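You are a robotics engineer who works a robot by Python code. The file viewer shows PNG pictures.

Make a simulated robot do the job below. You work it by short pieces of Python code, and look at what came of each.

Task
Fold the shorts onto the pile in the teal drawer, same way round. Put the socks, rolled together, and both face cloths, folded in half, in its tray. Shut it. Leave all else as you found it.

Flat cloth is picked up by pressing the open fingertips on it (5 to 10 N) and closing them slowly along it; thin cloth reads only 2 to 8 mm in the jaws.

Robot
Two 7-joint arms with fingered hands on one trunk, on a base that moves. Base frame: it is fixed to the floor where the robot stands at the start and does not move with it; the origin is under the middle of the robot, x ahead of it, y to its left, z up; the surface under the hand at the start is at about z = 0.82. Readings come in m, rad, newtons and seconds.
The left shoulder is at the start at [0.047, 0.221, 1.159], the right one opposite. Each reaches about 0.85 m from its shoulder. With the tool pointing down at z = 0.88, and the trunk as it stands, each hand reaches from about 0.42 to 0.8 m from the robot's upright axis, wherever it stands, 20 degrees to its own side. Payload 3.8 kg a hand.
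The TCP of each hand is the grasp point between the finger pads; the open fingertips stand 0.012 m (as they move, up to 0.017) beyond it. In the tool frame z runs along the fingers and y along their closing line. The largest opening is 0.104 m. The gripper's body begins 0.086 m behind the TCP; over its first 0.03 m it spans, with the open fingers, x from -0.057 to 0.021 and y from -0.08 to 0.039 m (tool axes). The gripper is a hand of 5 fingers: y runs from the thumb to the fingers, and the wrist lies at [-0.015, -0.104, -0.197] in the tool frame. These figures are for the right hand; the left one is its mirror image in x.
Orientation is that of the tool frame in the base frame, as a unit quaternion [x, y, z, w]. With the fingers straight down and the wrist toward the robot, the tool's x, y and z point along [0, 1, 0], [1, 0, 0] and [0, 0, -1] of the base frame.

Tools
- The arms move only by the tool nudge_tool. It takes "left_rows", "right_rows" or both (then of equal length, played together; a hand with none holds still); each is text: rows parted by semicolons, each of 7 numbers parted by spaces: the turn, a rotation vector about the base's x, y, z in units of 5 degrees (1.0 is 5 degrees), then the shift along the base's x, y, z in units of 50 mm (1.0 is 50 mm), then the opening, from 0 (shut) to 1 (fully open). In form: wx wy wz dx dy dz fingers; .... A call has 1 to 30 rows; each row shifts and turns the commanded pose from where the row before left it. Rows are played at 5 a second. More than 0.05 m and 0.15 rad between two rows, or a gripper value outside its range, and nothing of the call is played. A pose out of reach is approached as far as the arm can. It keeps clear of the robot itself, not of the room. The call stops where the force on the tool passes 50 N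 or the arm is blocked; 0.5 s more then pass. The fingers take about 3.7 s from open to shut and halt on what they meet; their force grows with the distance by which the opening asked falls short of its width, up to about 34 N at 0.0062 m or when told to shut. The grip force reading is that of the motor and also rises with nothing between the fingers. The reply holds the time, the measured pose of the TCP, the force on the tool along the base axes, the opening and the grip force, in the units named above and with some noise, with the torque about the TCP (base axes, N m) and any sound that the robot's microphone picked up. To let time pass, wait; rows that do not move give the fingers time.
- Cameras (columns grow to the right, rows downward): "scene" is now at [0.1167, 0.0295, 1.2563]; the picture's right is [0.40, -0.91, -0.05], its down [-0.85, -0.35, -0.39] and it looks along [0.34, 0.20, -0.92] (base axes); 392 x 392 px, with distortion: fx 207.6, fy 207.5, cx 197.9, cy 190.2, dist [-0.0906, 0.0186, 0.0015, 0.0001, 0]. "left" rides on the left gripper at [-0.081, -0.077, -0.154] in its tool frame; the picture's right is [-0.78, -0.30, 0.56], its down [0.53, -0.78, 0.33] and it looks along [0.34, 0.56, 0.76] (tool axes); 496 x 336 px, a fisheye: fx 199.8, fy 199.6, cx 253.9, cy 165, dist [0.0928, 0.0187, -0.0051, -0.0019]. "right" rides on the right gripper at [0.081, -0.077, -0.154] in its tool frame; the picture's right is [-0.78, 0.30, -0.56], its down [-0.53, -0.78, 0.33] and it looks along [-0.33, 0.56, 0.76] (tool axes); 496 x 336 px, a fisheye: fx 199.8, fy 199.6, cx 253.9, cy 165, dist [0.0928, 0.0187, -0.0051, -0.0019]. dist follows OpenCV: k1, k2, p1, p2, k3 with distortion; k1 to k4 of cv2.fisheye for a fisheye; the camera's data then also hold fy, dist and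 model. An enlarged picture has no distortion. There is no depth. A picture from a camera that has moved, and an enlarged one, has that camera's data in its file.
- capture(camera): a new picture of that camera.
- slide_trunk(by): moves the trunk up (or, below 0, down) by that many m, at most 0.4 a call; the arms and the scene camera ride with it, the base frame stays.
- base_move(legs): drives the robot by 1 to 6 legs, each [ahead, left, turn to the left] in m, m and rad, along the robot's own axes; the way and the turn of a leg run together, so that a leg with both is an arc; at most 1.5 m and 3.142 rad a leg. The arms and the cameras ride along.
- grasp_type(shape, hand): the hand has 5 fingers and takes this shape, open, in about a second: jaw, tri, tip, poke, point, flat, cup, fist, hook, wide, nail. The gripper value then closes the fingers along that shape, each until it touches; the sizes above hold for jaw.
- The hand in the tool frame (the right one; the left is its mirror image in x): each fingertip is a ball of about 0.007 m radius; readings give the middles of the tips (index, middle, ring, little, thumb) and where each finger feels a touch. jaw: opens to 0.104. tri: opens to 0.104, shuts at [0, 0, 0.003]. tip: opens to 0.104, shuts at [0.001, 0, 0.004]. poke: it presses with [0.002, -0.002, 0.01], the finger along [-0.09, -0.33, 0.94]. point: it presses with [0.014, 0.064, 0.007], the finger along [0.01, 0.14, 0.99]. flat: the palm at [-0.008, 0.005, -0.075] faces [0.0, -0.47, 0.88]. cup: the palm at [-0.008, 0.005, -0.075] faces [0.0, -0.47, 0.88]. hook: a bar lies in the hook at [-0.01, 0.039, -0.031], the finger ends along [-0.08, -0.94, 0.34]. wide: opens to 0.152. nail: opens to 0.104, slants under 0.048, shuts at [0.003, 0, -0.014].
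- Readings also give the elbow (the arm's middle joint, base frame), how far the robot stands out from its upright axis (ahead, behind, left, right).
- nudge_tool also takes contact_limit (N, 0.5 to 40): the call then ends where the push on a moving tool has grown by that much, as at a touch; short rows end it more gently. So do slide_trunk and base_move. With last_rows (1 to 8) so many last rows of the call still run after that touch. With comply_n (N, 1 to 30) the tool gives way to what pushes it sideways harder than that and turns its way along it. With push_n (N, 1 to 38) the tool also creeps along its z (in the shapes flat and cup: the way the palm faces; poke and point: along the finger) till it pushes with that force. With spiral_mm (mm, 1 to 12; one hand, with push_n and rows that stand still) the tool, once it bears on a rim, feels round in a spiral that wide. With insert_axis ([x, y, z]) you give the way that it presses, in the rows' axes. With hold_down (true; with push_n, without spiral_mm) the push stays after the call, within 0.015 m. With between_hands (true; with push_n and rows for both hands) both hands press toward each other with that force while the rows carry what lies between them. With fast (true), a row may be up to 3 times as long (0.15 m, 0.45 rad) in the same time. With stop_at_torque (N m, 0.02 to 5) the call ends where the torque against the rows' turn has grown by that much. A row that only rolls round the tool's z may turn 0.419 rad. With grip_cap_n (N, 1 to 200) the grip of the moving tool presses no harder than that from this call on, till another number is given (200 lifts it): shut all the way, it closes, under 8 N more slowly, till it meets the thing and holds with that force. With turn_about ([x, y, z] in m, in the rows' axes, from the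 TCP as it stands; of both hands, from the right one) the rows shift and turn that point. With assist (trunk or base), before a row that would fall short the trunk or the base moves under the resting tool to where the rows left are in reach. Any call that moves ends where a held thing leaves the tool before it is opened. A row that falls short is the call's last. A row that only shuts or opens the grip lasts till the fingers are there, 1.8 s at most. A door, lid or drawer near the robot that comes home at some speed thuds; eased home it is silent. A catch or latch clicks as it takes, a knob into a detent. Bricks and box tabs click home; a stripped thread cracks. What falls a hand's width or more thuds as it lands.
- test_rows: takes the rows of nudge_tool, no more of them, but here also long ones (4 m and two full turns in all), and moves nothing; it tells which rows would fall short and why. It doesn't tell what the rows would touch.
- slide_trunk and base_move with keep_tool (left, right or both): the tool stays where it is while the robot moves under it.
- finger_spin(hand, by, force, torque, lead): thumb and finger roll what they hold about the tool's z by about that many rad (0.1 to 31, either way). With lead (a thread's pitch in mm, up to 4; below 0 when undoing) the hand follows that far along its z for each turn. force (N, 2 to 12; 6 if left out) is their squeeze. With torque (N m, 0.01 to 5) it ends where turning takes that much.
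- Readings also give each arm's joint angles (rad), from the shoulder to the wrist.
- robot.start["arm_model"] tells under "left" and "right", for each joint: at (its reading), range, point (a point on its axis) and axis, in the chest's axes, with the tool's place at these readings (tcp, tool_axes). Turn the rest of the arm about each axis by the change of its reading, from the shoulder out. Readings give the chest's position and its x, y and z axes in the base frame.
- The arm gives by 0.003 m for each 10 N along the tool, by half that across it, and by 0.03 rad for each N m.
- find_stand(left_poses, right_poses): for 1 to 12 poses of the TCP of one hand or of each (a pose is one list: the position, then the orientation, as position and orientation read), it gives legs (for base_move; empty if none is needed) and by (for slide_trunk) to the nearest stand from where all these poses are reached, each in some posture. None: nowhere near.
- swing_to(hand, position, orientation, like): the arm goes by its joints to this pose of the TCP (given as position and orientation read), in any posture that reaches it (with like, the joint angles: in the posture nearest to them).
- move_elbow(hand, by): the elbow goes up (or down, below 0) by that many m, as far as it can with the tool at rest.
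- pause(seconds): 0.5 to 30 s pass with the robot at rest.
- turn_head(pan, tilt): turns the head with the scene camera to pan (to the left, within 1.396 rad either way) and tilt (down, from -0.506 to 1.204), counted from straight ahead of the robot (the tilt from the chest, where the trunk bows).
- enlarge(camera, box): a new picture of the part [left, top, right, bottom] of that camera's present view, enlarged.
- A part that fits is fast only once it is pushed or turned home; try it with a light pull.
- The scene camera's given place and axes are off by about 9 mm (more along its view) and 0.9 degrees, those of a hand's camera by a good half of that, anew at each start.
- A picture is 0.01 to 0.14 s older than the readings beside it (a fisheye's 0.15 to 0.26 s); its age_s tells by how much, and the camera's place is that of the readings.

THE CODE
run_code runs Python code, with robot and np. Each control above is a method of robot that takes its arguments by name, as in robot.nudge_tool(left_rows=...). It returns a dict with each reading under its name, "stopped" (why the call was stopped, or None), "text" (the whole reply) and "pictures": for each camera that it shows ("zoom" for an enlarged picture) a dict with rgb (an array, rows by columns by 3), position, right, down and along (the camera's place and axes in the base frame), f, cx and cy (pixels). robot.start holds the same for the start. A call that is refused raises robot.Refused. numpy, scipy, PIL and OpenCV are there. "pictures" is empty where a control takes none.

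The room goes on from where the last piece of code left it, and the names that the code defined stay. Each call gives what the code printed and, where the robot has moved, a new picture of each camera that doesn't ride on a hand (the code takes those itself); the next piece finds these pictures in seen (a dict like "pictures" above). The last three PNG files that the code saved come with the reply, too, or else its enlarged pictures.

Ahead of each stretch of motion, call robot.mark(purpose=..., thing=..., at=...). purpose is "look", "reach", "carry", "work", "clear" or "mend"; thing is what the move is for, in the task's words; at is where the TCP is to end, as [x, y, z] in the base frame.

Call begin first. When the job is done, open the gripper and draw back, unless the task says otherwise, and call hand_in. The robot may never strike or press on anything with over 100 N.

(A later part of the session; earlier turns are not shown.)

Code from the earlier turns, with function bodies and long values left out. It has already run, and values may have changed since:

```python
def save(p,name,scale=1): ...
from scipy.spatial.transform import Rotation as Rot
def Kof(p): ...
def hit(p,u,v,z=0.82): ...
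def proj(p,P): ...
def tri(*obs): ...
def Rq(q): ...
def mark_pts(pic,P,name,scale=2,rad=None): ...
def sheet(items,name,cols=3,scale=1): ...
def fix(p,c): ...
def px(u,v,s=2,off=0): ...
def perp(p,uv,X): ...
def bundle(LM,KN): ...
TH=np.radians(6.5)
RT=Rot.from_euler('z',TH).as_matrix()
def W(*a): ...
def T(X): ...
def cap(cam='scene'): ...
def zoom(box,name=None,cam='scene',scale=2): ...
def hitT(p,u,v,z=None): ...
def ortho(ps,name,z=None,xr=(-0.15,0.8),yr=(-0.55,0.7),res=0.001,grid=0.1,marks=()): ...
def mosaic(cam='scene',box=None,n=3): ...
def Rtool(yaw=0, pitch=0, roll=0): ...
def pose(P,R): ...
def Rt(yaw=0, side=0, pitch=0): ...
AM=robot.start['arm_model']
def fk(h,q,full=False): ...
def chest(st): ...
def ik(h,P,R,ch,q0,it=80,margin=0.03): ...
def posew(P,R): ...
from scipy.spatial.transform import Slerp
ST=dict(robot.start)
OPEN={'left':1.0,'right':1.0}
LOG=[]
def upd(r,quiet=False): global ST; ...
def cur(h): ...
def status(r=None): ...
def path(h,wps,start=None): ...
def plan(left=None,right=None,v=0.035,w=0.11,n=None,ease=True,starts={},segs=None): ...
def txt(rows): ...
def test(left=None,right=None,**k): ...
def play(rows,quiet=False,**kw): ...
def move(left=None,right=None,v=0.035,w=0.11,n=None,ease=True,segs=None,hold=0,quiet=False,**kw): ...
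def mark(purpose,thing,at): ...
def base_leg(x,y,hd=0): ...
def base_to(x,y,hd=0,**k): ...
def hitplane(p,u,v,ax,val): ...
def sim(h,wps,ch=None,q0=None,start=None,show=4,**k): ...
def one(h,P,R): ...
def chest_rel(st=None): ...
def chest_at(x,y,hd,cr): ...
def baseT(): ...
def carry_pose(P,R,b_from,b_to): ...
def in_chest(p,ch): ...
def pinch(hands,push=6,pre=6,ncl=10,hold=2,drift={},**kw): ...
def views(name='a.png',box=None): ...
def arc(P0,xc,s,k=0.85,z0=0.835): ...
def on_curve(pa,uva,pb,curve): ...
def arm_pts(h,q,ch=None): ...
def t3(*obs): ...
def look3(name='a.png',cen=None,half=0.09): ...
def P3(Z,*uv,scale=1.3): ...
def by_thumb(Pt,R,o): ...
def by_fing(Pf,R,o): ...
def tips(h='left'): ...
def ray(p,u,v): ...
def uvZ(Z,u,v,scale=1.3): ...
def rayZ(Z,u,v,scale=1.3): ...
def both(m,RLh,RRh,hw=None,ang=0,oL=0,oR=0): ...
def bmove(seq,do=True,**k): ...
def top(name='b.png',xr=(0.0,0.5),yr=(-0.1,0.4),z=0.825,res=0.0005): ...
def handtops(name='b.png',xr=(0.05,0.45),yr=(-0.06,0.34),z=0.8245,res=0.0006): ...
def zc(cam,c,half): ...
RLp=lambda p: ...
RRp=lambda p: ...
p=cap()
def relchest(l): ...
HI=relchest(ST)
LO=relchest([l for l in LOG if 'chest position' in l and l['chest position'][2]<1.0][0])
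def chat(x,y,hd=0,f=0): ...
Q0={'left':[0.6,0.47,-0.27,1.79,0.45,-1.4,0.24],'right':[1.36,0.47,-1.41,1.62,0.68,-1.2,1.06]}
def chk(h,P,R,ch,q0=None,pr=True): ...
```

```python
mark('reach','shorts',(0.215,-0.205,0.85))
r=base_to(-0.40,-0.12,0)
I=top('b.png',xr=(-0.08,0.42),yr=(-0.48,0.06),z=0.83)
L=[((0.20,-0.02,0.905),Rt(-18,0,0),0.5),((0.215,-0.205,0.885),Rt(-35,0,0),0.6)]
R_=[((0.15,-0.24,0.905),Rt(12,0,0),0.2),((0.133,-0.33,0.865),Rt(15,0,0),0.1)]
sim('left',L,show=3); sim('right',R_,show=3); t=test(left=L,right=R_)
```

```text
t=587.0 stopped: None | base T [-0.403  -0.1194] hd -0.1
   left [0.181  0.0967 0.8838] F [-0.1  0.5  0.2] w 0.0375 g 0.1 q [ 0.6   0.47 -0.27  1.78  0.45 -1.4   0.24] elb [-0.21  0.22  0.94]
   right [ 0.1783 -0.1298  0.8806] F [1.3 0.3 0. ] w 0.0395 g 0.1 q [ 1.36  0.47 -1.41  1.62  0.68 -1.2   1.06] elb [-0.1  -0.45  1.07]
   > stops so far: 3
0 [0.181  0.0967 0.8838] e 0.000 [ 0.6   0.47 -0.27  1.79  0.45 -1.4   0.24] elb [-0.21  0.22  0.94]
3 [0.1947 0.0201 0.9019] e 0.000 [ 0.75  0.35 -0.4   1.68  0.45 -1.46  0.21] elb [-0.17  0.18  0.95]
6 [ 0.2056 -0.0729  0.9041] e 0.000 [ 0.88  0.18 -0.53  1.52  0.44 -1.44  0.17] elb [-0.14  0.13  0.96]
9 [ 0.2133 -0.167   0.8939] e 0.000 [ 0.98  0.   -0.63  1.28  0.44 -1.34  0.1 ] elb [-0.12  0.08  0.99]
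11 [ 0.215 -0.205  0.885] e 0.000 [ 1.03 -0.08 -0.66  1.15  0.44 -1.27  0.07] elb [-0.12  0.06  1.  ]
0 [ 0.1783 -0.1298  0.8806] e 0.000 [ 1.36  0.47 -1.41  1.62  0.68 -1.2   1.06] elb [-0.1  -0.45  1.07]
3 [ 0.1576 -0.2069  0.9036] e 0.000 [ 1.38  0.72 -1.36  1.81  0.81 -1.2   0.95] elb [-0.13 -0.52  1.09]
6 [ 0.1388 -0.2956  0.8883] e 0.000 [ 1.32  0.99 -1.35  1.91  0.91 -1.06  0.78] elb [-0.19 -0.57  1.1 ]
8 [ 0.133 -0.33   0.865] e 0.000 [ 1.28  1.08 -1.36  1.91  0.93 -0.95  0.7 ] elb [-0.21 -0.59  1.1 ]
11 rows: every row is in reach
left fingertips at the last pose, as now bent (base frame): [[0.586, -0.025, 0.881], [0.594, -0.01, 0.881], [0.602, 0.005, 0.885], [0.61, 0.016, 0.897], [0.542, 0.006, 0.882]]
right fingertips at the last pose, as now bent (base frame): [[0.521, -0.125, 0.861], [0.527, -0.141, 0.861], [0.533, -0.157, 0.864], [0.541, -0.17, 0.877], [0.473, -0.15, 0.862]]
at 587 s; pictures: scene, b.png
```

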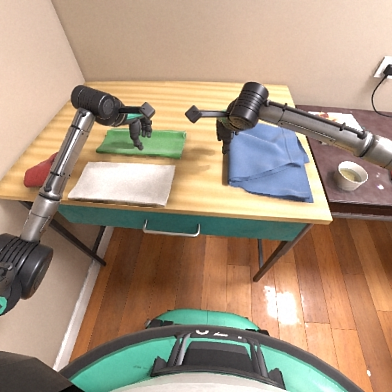

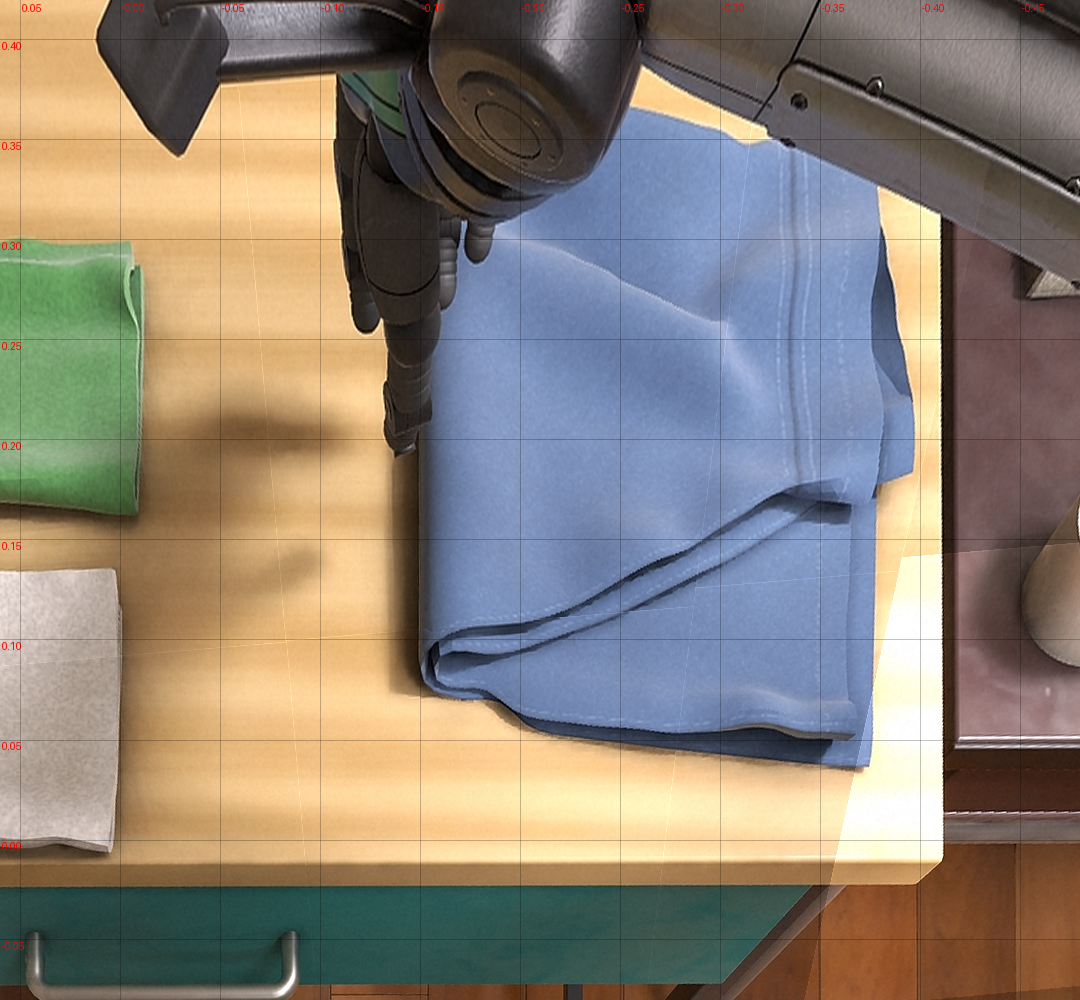

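```python
L=[((0.20,-0.02,0.905),Rt(-18,0,0),0.5),((0.215,-0.195,0.885),Rt(-35,0,0),0.6),((0.215,-0.205,0.855),Rt(-35,0,0),0.6)]
R_=[((0.15,-0.24,0.905),Rt(12,0,0),0.2),((0.129,-0.328,0.872),Rt(15,0,0),0.1),((0.128,-0.333,0.846),Rt(15,0,0),0.1)]
r=move(left=L,right=R_,quiet=True)
mark('work','shorts',(0.11,-0.10,0.838))
def stay(h,n,d=(0,0,0)):
    dd=np.array(d,float)@RT.T/0.05/n
    return np.array([[0,0,0,*dd,OPEN[h]]]*n)
r=play({h:np.vstack([stay(h,6),stay(h,4,(-0.02,0.02,0))]) for h in('left','right')},push_n=5)
I=top('b.png',xr=(-0.08,0.42),yr=(-0.48,0.06),z=0.83)
Z=look3('a.png',np.array([0.12,-0.24,0.83]),0.16)
```

```text
t=592.0 stopped: None | base T [-0.4029 -0.1195] hd -0.1
   left [ 0.1951 -0.1853  0.8416] F [ 1.2 -0.9  3.3] w 0.0622 g 0.1 q [ 0.98  0.08 -0.83  1.26  0.55 -1.18  0.16] elb [-0.13  0.1   0.98]
   right [ 0.1086 -0.3141  0.8332] F [ 2.8 -1.3  4.2] w 0.0109 g 0.0 q [ 1.18  1.08 -1.36  1.98  0.79 -0.93  0.81] elb [-0.21 -0.59  1.08]
   > left joints allow a turn about the tool's z of: [1.047, -1.571]
   > right joints allow a turn about the tool's z of: [2.443, -3.316]
   > stops so far: 3
at 593 s; pictures: scene, b.png, a.png
```

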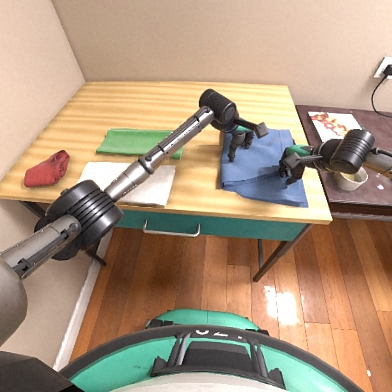

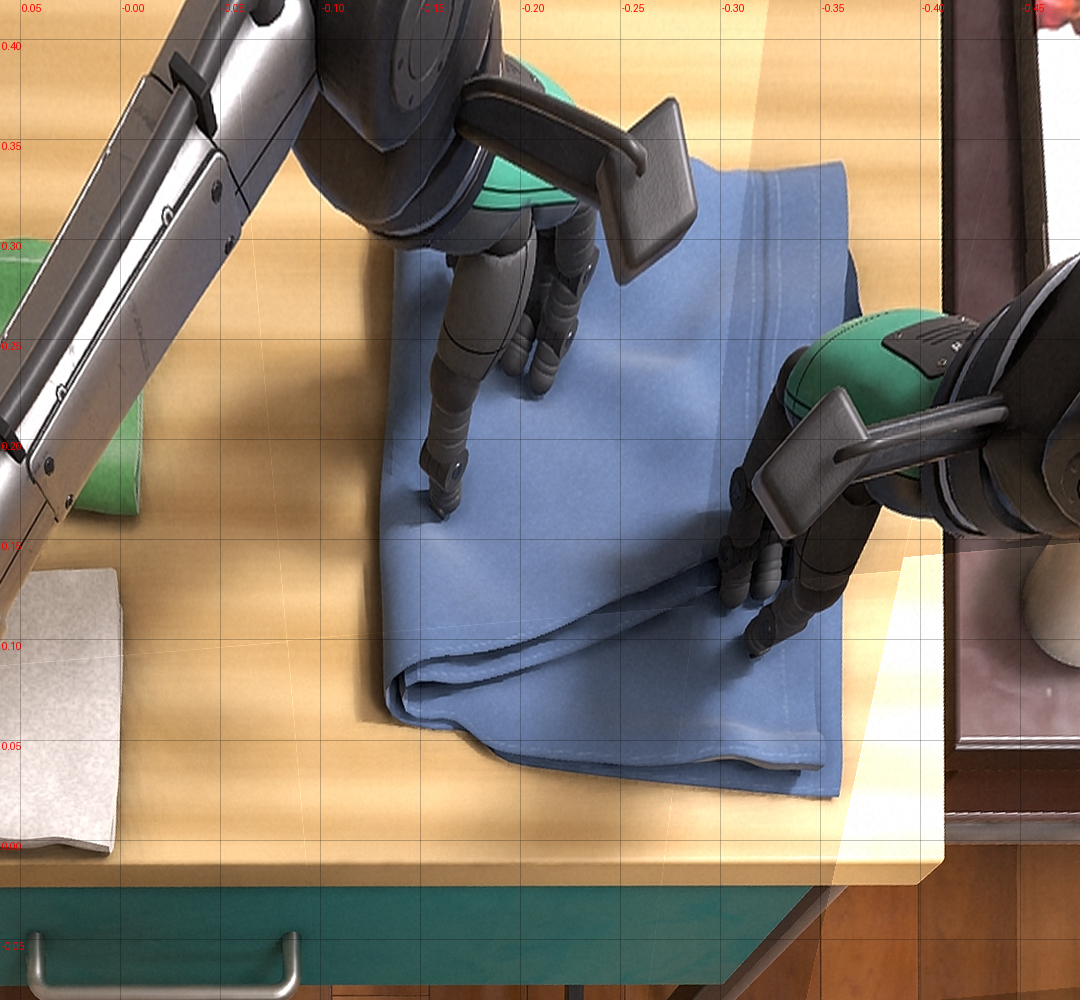

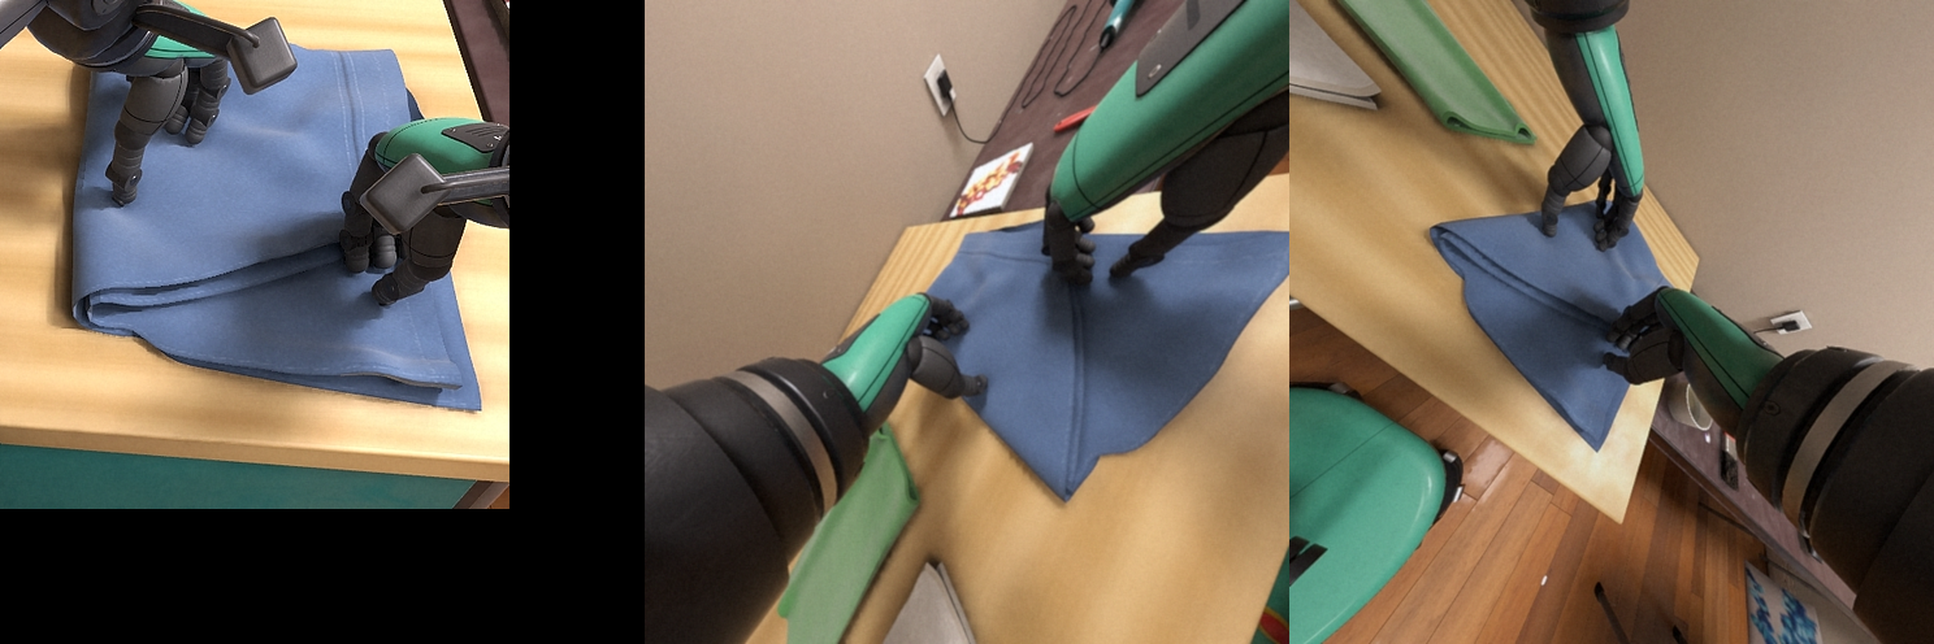

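```python
r=play({'left':stay('left',12,(-0.088,0.093,0)),'right':stay('right',12,(-0.083,0.090,0))},push_n=5)
I=top('b.png',xr=(-0.15,0.35),yr=(-0.40,0.14),z=0.83)
Z=look3('a.png',np.array([0.0,-0.15,0.83]),0.16)
```

```text
t=595.7 stopped: None | base T [-0.403  -0.1194] hd -0.1
   left [ 0.1062 -0.0922  0.8385] F [ 1.3 -1.9  5.3] w 0.0367 g 0.6 q [ 0.7   0.44 -0.74  1.84  0.6  -1.3   0.22] elb [-0.19  0.2   0.94]
   right [ 0.0255 -0.2236  0.833 ] F [ 2.8 -0.5  4.6] w 0.0045 g 0.8 q [ 1.09  0.96 -1.38  2.24  0.53 -1.21  1.12] elb [-0.2  -0.57  1.05]
   > left joints allow a turn about the tool's z of: [2.967, -1.571]
   > right joints allow a turn about the tool's z of: [1.92, -3.84]
   > stops so far: 3
at 596 s; pictures: scene, b.png, a.png
```

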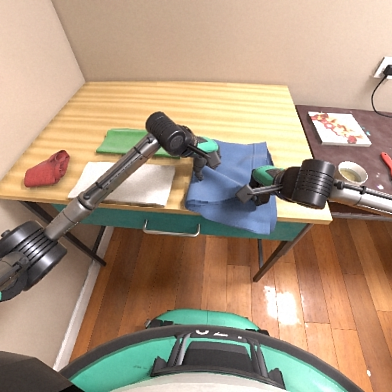

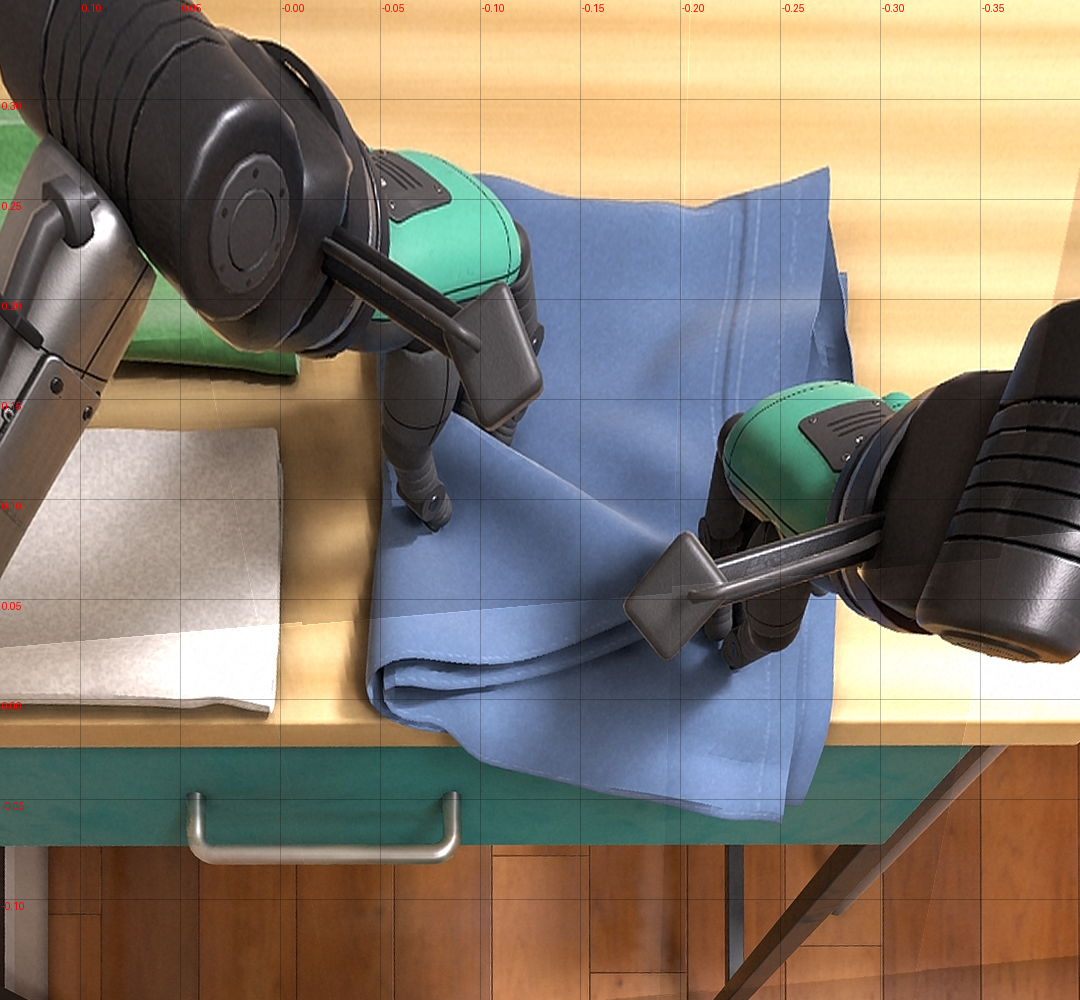

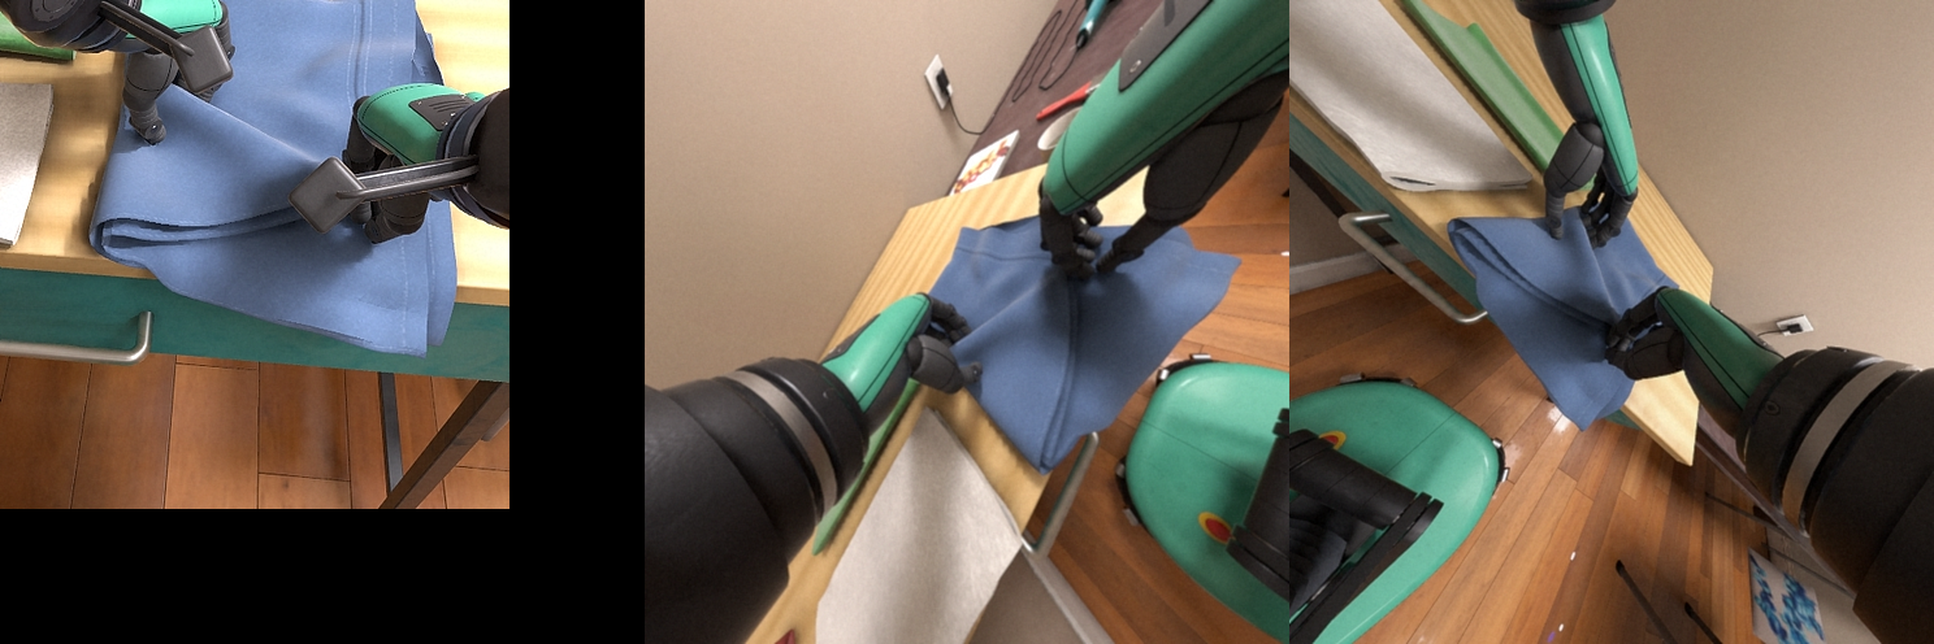

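```python
Z=[zc('scene',(-0.02,-0.2,0.82),0.1),zc('left',(-0.02,-0.2,0.82),0.1),zc('right',(-0.03,-0.2,0.82),0.08)]
sheet(Z,'a.png',3,1.3)
pl=cap('left'); pr=cap('right'); sheet([pl,pr],'b.png',2,2)
```

```text
at 596 s; pictures: a.png, b.png
```

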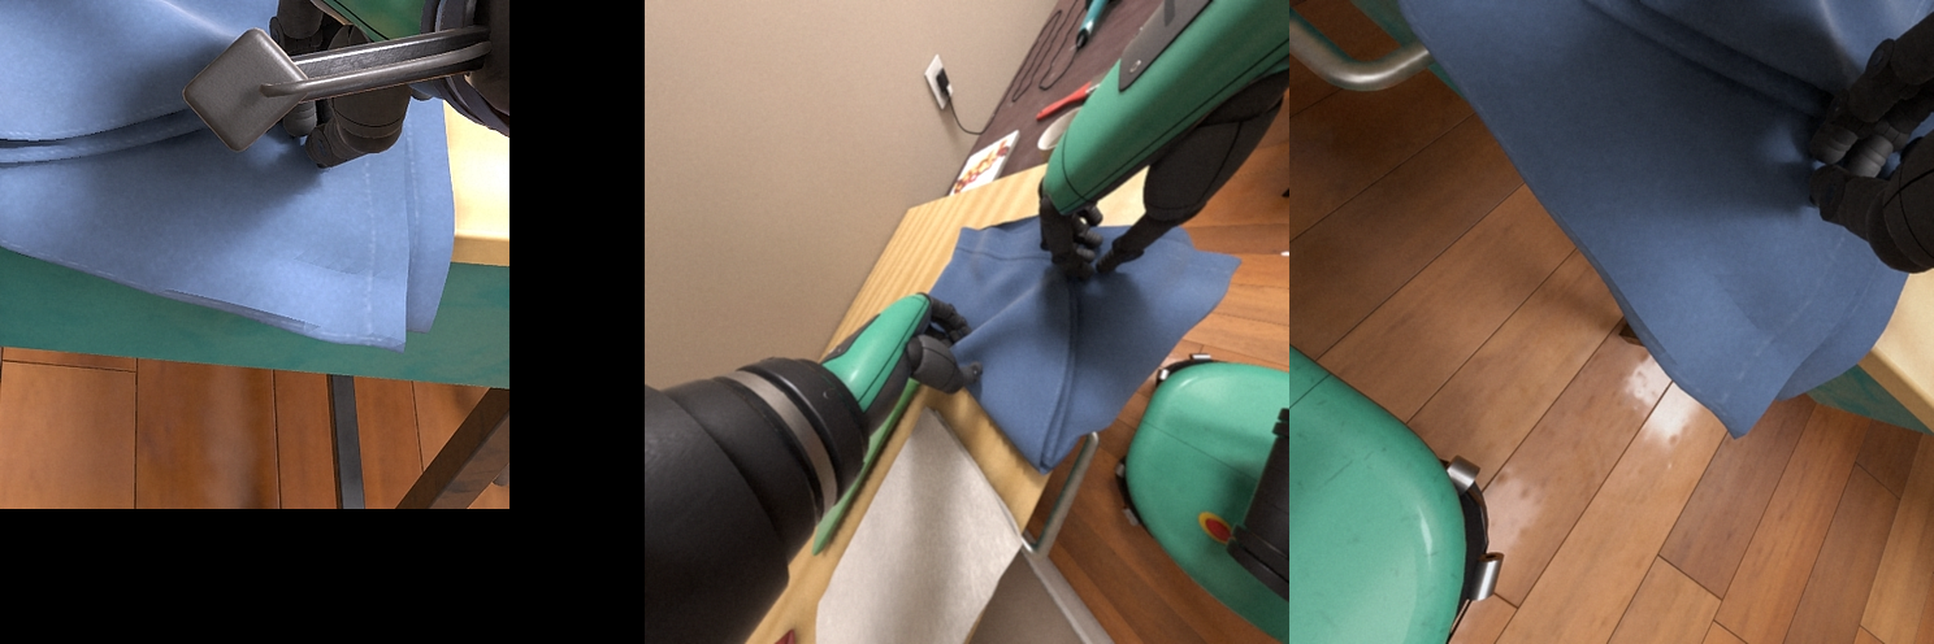

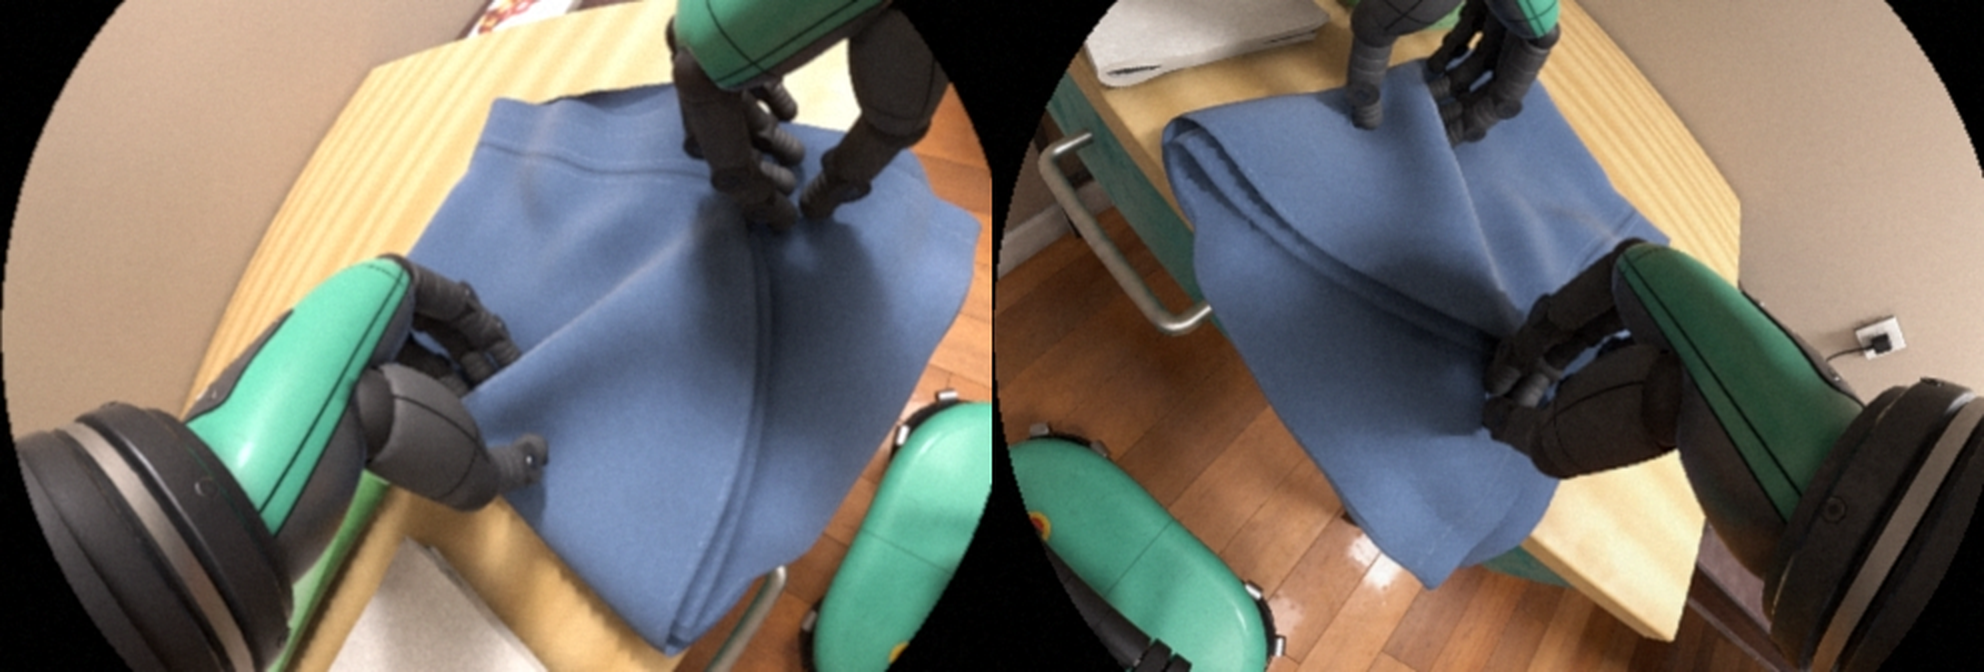

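```python
print(P3(Z,(405,351),(1242,260),(1737,438)))
print(P3(Z,(405,351),(1737,438)))
print(P3(Z,(431,330),(1785,398)))
tips('left'); tips('right')
```

```text
(array([-0.0549, -0.254 ,  0.8143]), [0.0023, 0.0007, 0.0029])
(array([-0.0558, -0.253 ,  0.8163]), [0.0025, 0.0025])
(array([-0.0357, -0.2713,  0.7957]), [0.0016, 0.0016])
index [ 0.1239 -0.1114  0.8341] middle [ 0.1332 -0.0975  0.8354] thumb [ 0.0868 -0.08    0.8362]
index [ 0.0309 -0.2159  0.8303] middle [ 0.0357 -0.2327  0.8282] thumb [ 0.0192 -0.2254  0.8307]
at 596 s; pictures: none, as the robot has not moved
```

```python
rows=stay('left',8,(-0.016,0.002,0)); rows[:,6]=np.linspace(0.62,0.8,8)
r=play({'left':np.vstack([stay('left',2),rows])},push_n=3)
tips('left')
I=top('b.png',xr=(-0.15,0.35),yr=(-0.40,0.14),z=0.83)
```

```text
t=598.3 stopped: None | base T [-0.403  -0.1194] hd -0.1
   left [ 0.0897 -0.0899  0.8382] F [-0.5 -0.   4.3] w 0.0927 g 31.2 q [ 0.66  0.47 -0.74  1.9   0.58 -1.31  0.25] elb [-0.2   0.21  0.94]
   right [ 0.0252 -0.2231  0.833 ] F [ 2.1 -0.2  4.6] w 0.0045 g 0.8 q [ 1.09  0.96 -1.38  2.24  0.54 -1.21  1.12] elb [-0.2  -0.57  1.06]
   > left joints allow a turn about the tool's z of: [3.142, -1.571]
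   > stops so far: 3
index [ 0.1305 -0.1259  0.8339] middle [ 0.1419 -0.1132  0.8354] thumb [ 0.0403 -0.0554  0.837 ]
at 598 s; pictures: scene, b.png
```

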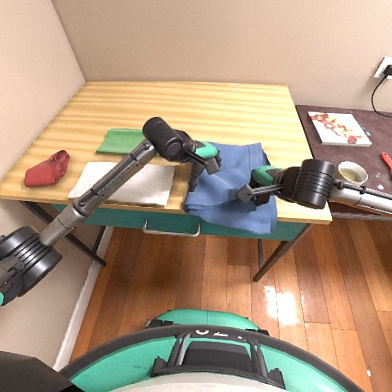

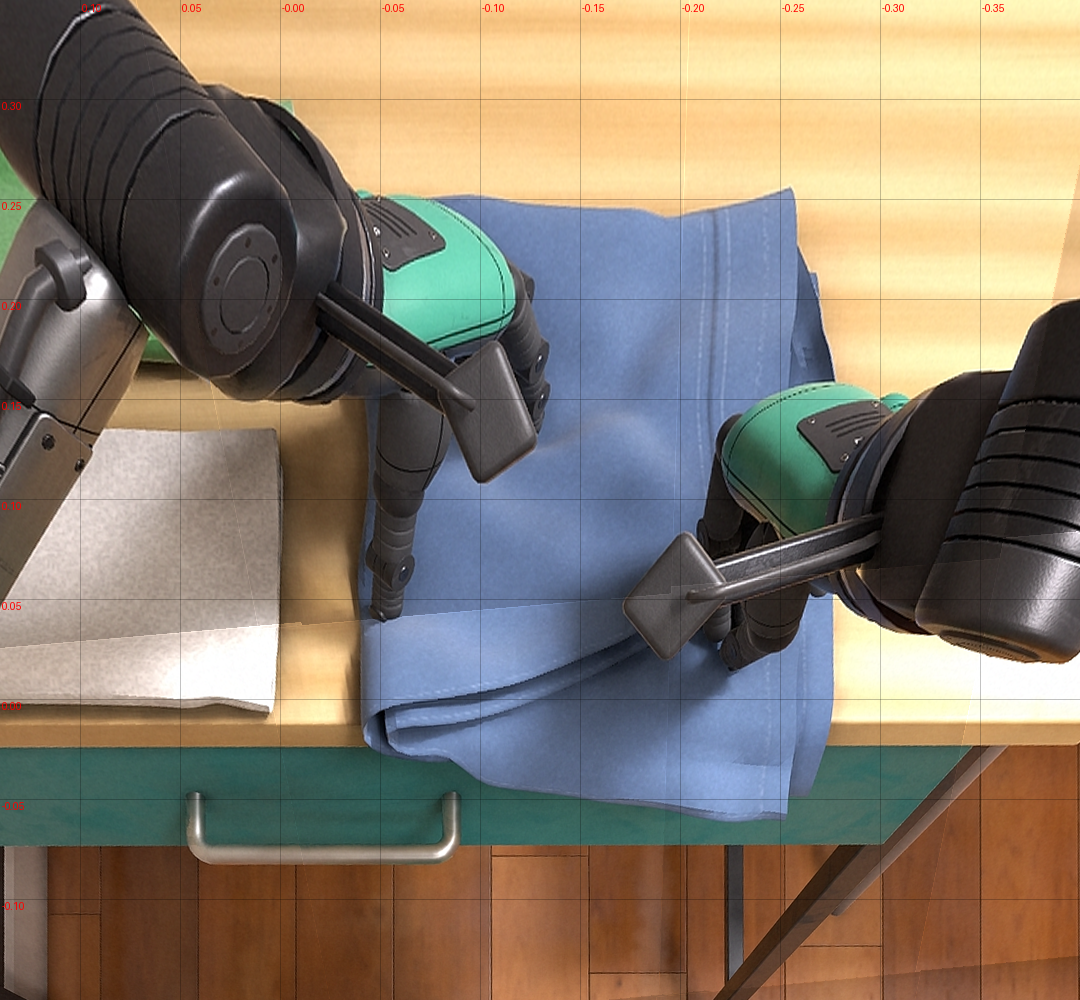

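```python
PL,RL=cur('left'); PR,RR=cur('right')
mark('clear','shorts',PL+[0.0,0.04,0.07])
r=move(left=[(PL+[0,0,0.03],RL,0.8),(PL+[0.03,0.07,0.075],Rt(-20,0,10),0.6)],right=[(PR+[0,0,0.03],RR,0.1),(PR+[0.06,-0.0,0.075],Rt(15,0,12),0.25)],quiet=True)
mark('reach','teal drawer',(-0.066,-0.005,0.757))
r=base_to(-0.66,-0.246,0)
L=[((-0.125,-0.04,0.85),Rt(-5,0,36),0.42),((-0.072,-0.005,0.762),Rt(0,0,50),0.38)]
sim('left',L,show=3); t=test(left=L)
```

```text
t=602.9 stopped: None | base T [-0.6652 -0.2527] hd -0.2
   left [-0.14   -0.1451  0.9106] F [ 0.4  0.1 -0.1] w 0.0633 g 0.0 q [ 0.62  0.59 -0.56  2.07  0.49 -1.33  0.44] elb [-0.48  0.12  0.95]
   right [-0.1756 -0.3485  0.9056] F [1.1 0.4 0.2] w 0.0269 g 0.0 q [ 1.18  0.97 -1.3   2.22  0.52 -1.15  1.09] elb [-0.45 -0.7   1.07]
   > stops so far: 3
0 [-0.14   -0.1451  0.9106] e 0.000 [ 0.62  0.59 -0.56  2.07  0.49 -1.33  0.44] elb [-0.48  0.12  0.95]
3 [-0.1362 -0.087   0.8908] e 0.000 [ 0.32  0.73 -0.42  2.17  0.28 -1.01  0.56] elb [-0.55  0.16  0.94]
6 [-0.1236 -0.037   0.8461] e 0.000 [ 0.01  0.61 -0.26  2.07 -0.18 -0.59  0.76] elb [-0.62  0.13  0.91]
9 [-0.0802 -0.0078  0.7744] e 0.000 [ 0.02  0.18 -0.04  1.65 -0.64 -0.06  0.81] elb [-0.62  0.02  0.87]
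10 [-0.072 -0.005  0.762] e 0.000 [ 0.05  0.09  0.03  1.56 -0.69  0.05  0.78] elb [-0.61 -0.    0.87]
10 rows: every row is in reach
left fingertips at the last pose, as now bent (base frame): [[0.286, 0.156, 0.789], [0.284, 0.173, 0.789], [0.279, 0.19, 0.792], [0.268, 0.202, 0.798], [0.235, 0.157, 0.731]]
at 603 s; pictures: scene
```

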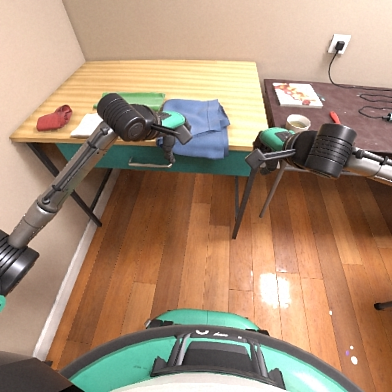

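```python
L=[((-0.105,-0.055,0.845),Rt(-5,0,30),0.42),((-0.072,-0.005,0.762),Rt(0,0,50),0.38)]
sim('left',L,show=2)
r=move(left=L)
Z=look3('a.png',np.array([-0.03,0.0,0.74]),0.1)
```

```text
0 [-0.14   -0.1451  0.9106] e 0.000 [ 0.62  0.59 -0.56  2.07  0.49 -1.33  0.44] elb [-0.48  0.12  0.95]
2 [-0.1282 -0.1093  0.8913] e 0.000 [ 0.46  0.66 -0.49  2.1   0.36 -1.13  0.5 ] elb [-0.52  0.14  0.94]
4 [-0.1114 -0.0679  0.8584] e 0.000 [ 0.26  0.67 -0.41  2.06  0.1  -0.86  0.64] elb [-0.56  0.14  0.93]
6 [-0.0934 -0.0343  0.8182] e 0.000 [ 0.09  0.54 -0.3   1.9  -0.26 -0.52  0.79] elb [-0.6   0.11  0.9 ]
8 [-0.076  -0.0097  0.7729] e 0.000 [ 0.03  0.2  -0.06  1.64 -0.67 -0.08  0.86] elb [-0.62  0.02  0.87]
9 [-0.072 -0.005  0.762] e 0.000 [ 0.05  0.08  0.03  1.56 -0.75  0.05  0.83] elb [-0.61 -0.    0.87]
t=605.2 stopped: None | base T [-0.6652 -0.2527] hd -0.2
   left [-0.073  -0.0056  0.7616] F [-0.4  0.1 -0.4] w 0.0406 g 0.1 q [ 0.04  0.09  0.03  1.56 -0.67  0.04  0.75] elb [-0.61 -0.    0.87]
   right [-0.1759 -0.3487  0.9059] F [1.1 0.4 0. ] w 0.0269 g 0.1 q [ 1.18  0.97 -1.3   2.22  0.52 -1.15  1.09] elb [-0.45 -0.7   1.07]
   > left joints allow a turn about the tool's z of: [5.236, -0.175]
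   > stops so far: 3
at 605 s; pictures: scene, a.png
```

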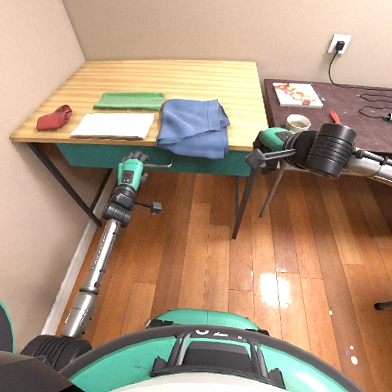

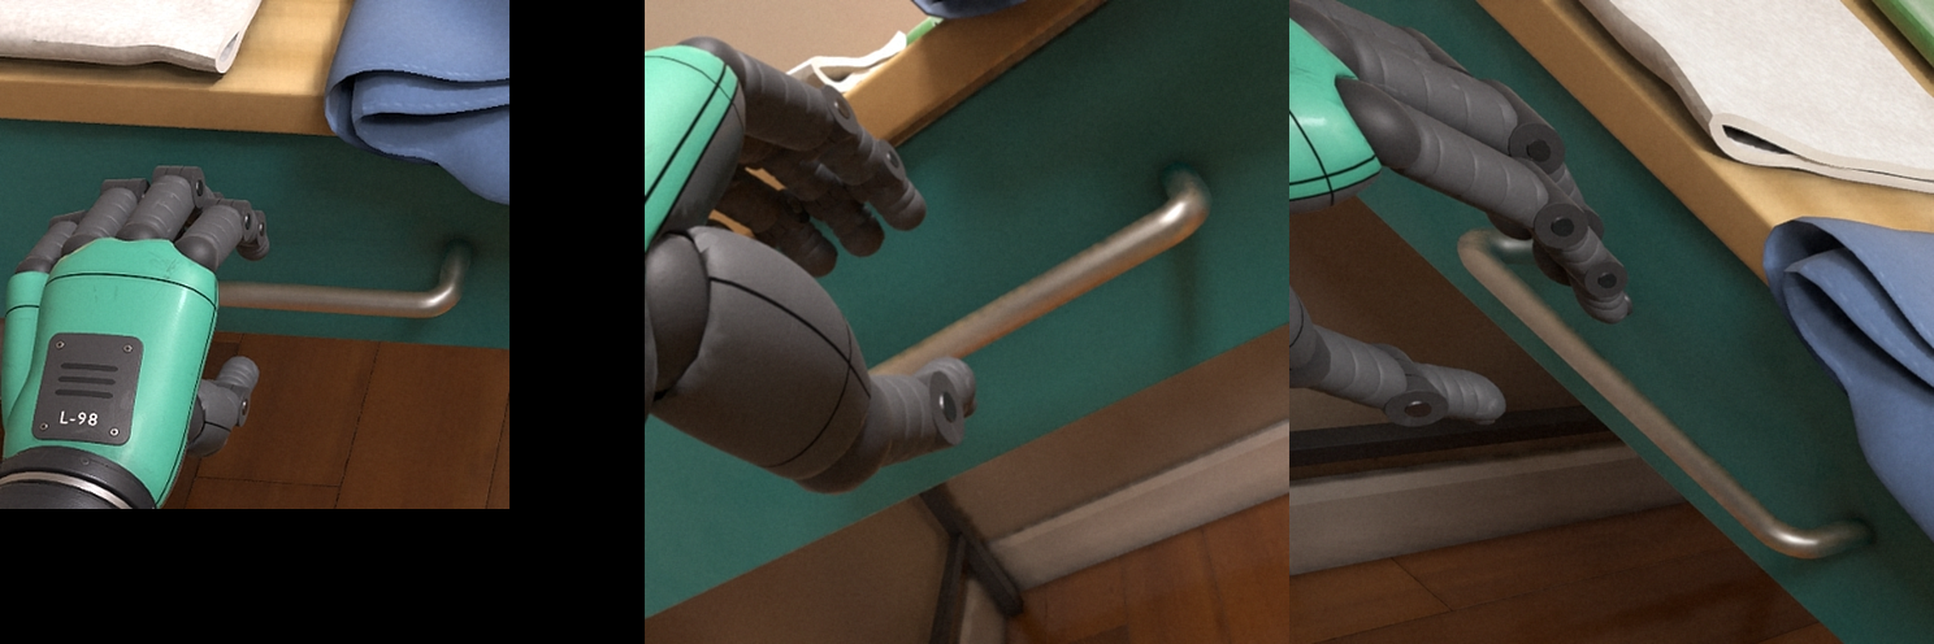

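```python
print('corner',P3(Z,(441,298),(1186,215),(1800,545)))
print('foot',P3(Z,(456,256),(1178,180),(1860,535)))
print('corner LR',P3(Z,(1186,215),(1800,545)))
pl=Z[1]
for x_,z_ in((-0.032,0.728),(-0.036,0.728),(-0.032,0.724)):
    print(x_,z_,[np.round((proj(pl,W(np.array([x_,y_,z_])))+[496,0])*1.3) for y_ in(0,-0.05)])
print(tips('left'))
```

```text
corner (array([-0.0406, -0.0783,  0.7311]), [0.003, 0.002, 0.0022])
foot (array([-0.0157, -0.0814,  0.7331]), [0.002, 0.0017, 0.0014])
corner LR (array([-0.0438, -0.0788,  0.7314]), [0.0011, 0.0011])
-0.032 0.728 [array([975., 325.]), array([1100.,  256.])]
-0.036 0.728 [array([973., 331.]), array([1101.,  261.])]
-0.032 0.724 [array([981., 334.]), array([1107.,  266.])]
index [-0.0518 -0.0111  0.7798] middle [-0.0524  0.0065  0.7801] thumb [-0.0877 -0.0058  0.7391]
None
at 605 s; pictures: none, as the robot has not moved
```

```python
print('white corner',P3(Z,(222,68),(1722,158)))
print('white corner',P3(Z,(228,55),(822,80),(1722,140)))
print('table edge scene',hitT(*uvZ(Z,150,88),z=0.8165),'right',hitT(*uvZ(Z,1650,130),z=0.8165))
print('under edge scene',hitT(*uvZ(Z,150,125),z=0.794),'right',hitT(*uvZ(Z,1650,163),z=0.794),'left',hitT(*uvZ(Z,1000,73),z=0.794))
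I=top('b.png',xr=(-0.15,0.75),yr=(-0.5,0.6),z=0.8185,res=0.001)
```

```text
white corner (array([-0.0178,  0.0012,  0.8305]), [0.0043, 0.0043])
white corner (array([-0.0137,  0.0012,  0.8324]), [0.0058, 0.0029, 0.0062])
table edge scene [-0.0093  0.0363  0.8165] right [-0.0245  0.0269  0.8165]
under edge scene [-0.0066  0.0433  0.794 ] right [-0.0104  0.0429  0.794 ] left [ 0.0034 -0.0523  0.794 ]
at 605 s; pictures: b.png
```

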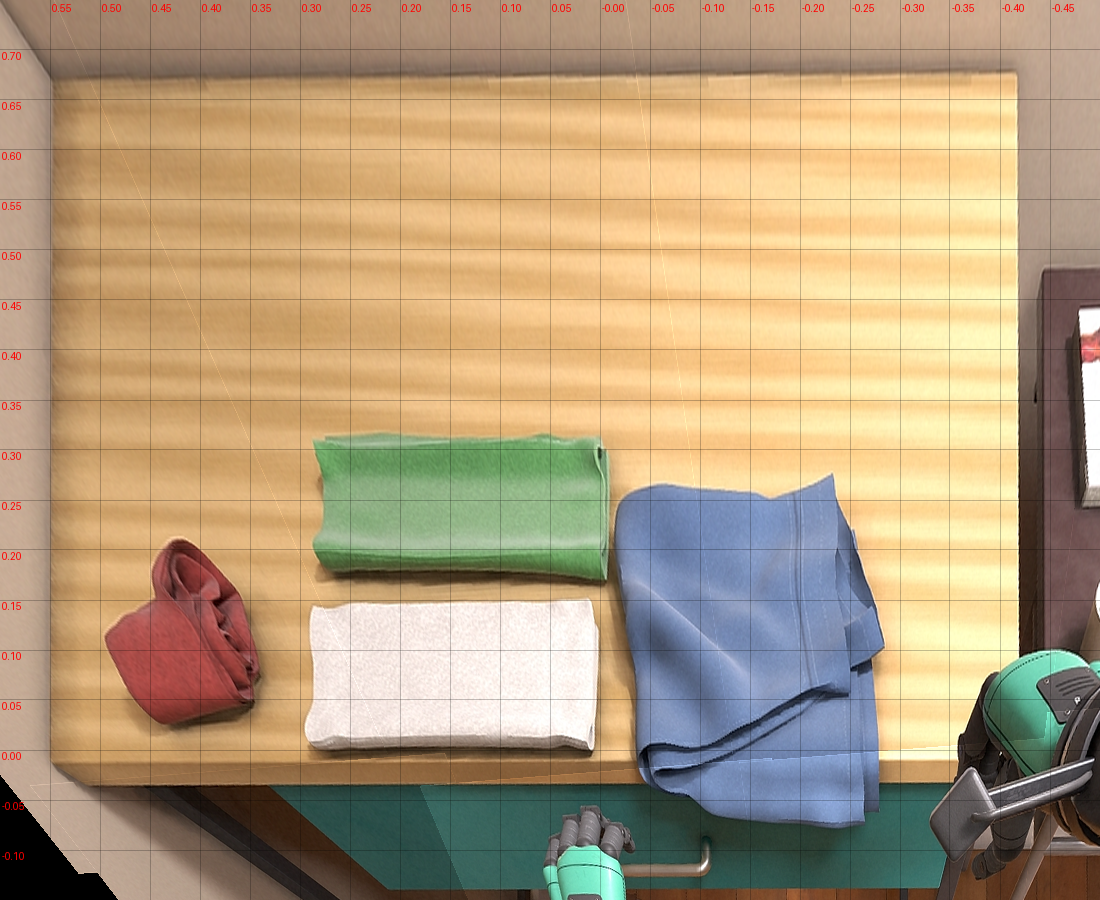

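```python
r=move(left=[((-0.047,-0.005,0.738),Rt(0,0,50),0.36)],v=0.02,quiet=True)
r=move(left=[((-0.034,-0.005,0.727),Rt(0,0,50),0.34)],n=2,contact_limit=4)
P,R=cur('left')
r=move(left=[(P,R,0.0)],hold=2)
Z=look3('a.png',np.array([-0.03,0.0,0.74]),0.07)
```

```text
t=607.5 stopped: None | base T [-0.6652 -0.2527] hd -0.2
   left [-0.0342 -0.0046  0.7264] F [-0.4  0.2  0. ] w 0.0364 g 0.1 q [ 0.22 -0.    0.13  1.26 -0.69  0.21  0.66] elb [-0.56 -0.03  0.87]
   right [-0.1758 -0.3485  0.9057] F [0.9 0.4 0. ] w 0.0269 g 0.0 q [ 1.18  0.97 -1.3   2.22  0.52 -1.15  1.09] elb [-0.45 -0.7   1.07]
   > left joints allow a turn about the tool's z of: [5.236, -0.349]
   > stops so far: 3
t=610.4 stopped: None | base T [-0.6652 -0.2528] hd -0.2
   left [-0.0353 -0.0057  0.7282] F [-3.4 -1.4  1.4] w 0.0132 g 34.5 q [ 0.22 -0.    0.13  1.27 -0.69  0.21  0.66] elb [-0.56 -0.03  0.87]
   right [-0.1763 -0.349   0.9057] F [0.8 0.5 0. ] w 0.0269 g 0.1 q [ 1.18  0.97 -1.3   2.22  0.52 -1.15  1.09] elb [-0.45 -0.7   1.07]
   > left_touch: [[-0.0019, 0.0094, 0.0032], [0.0106, 0.0087, 0.003], [0.0281, 0.0073, 0.002], -, [0.0, -0.0027, 0.0023]]
   > left joints allow a turn about the tool's z of: [5.236, -0.349]
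   > stops so far: 3
at 610 s; pictures: scene, a.png
```

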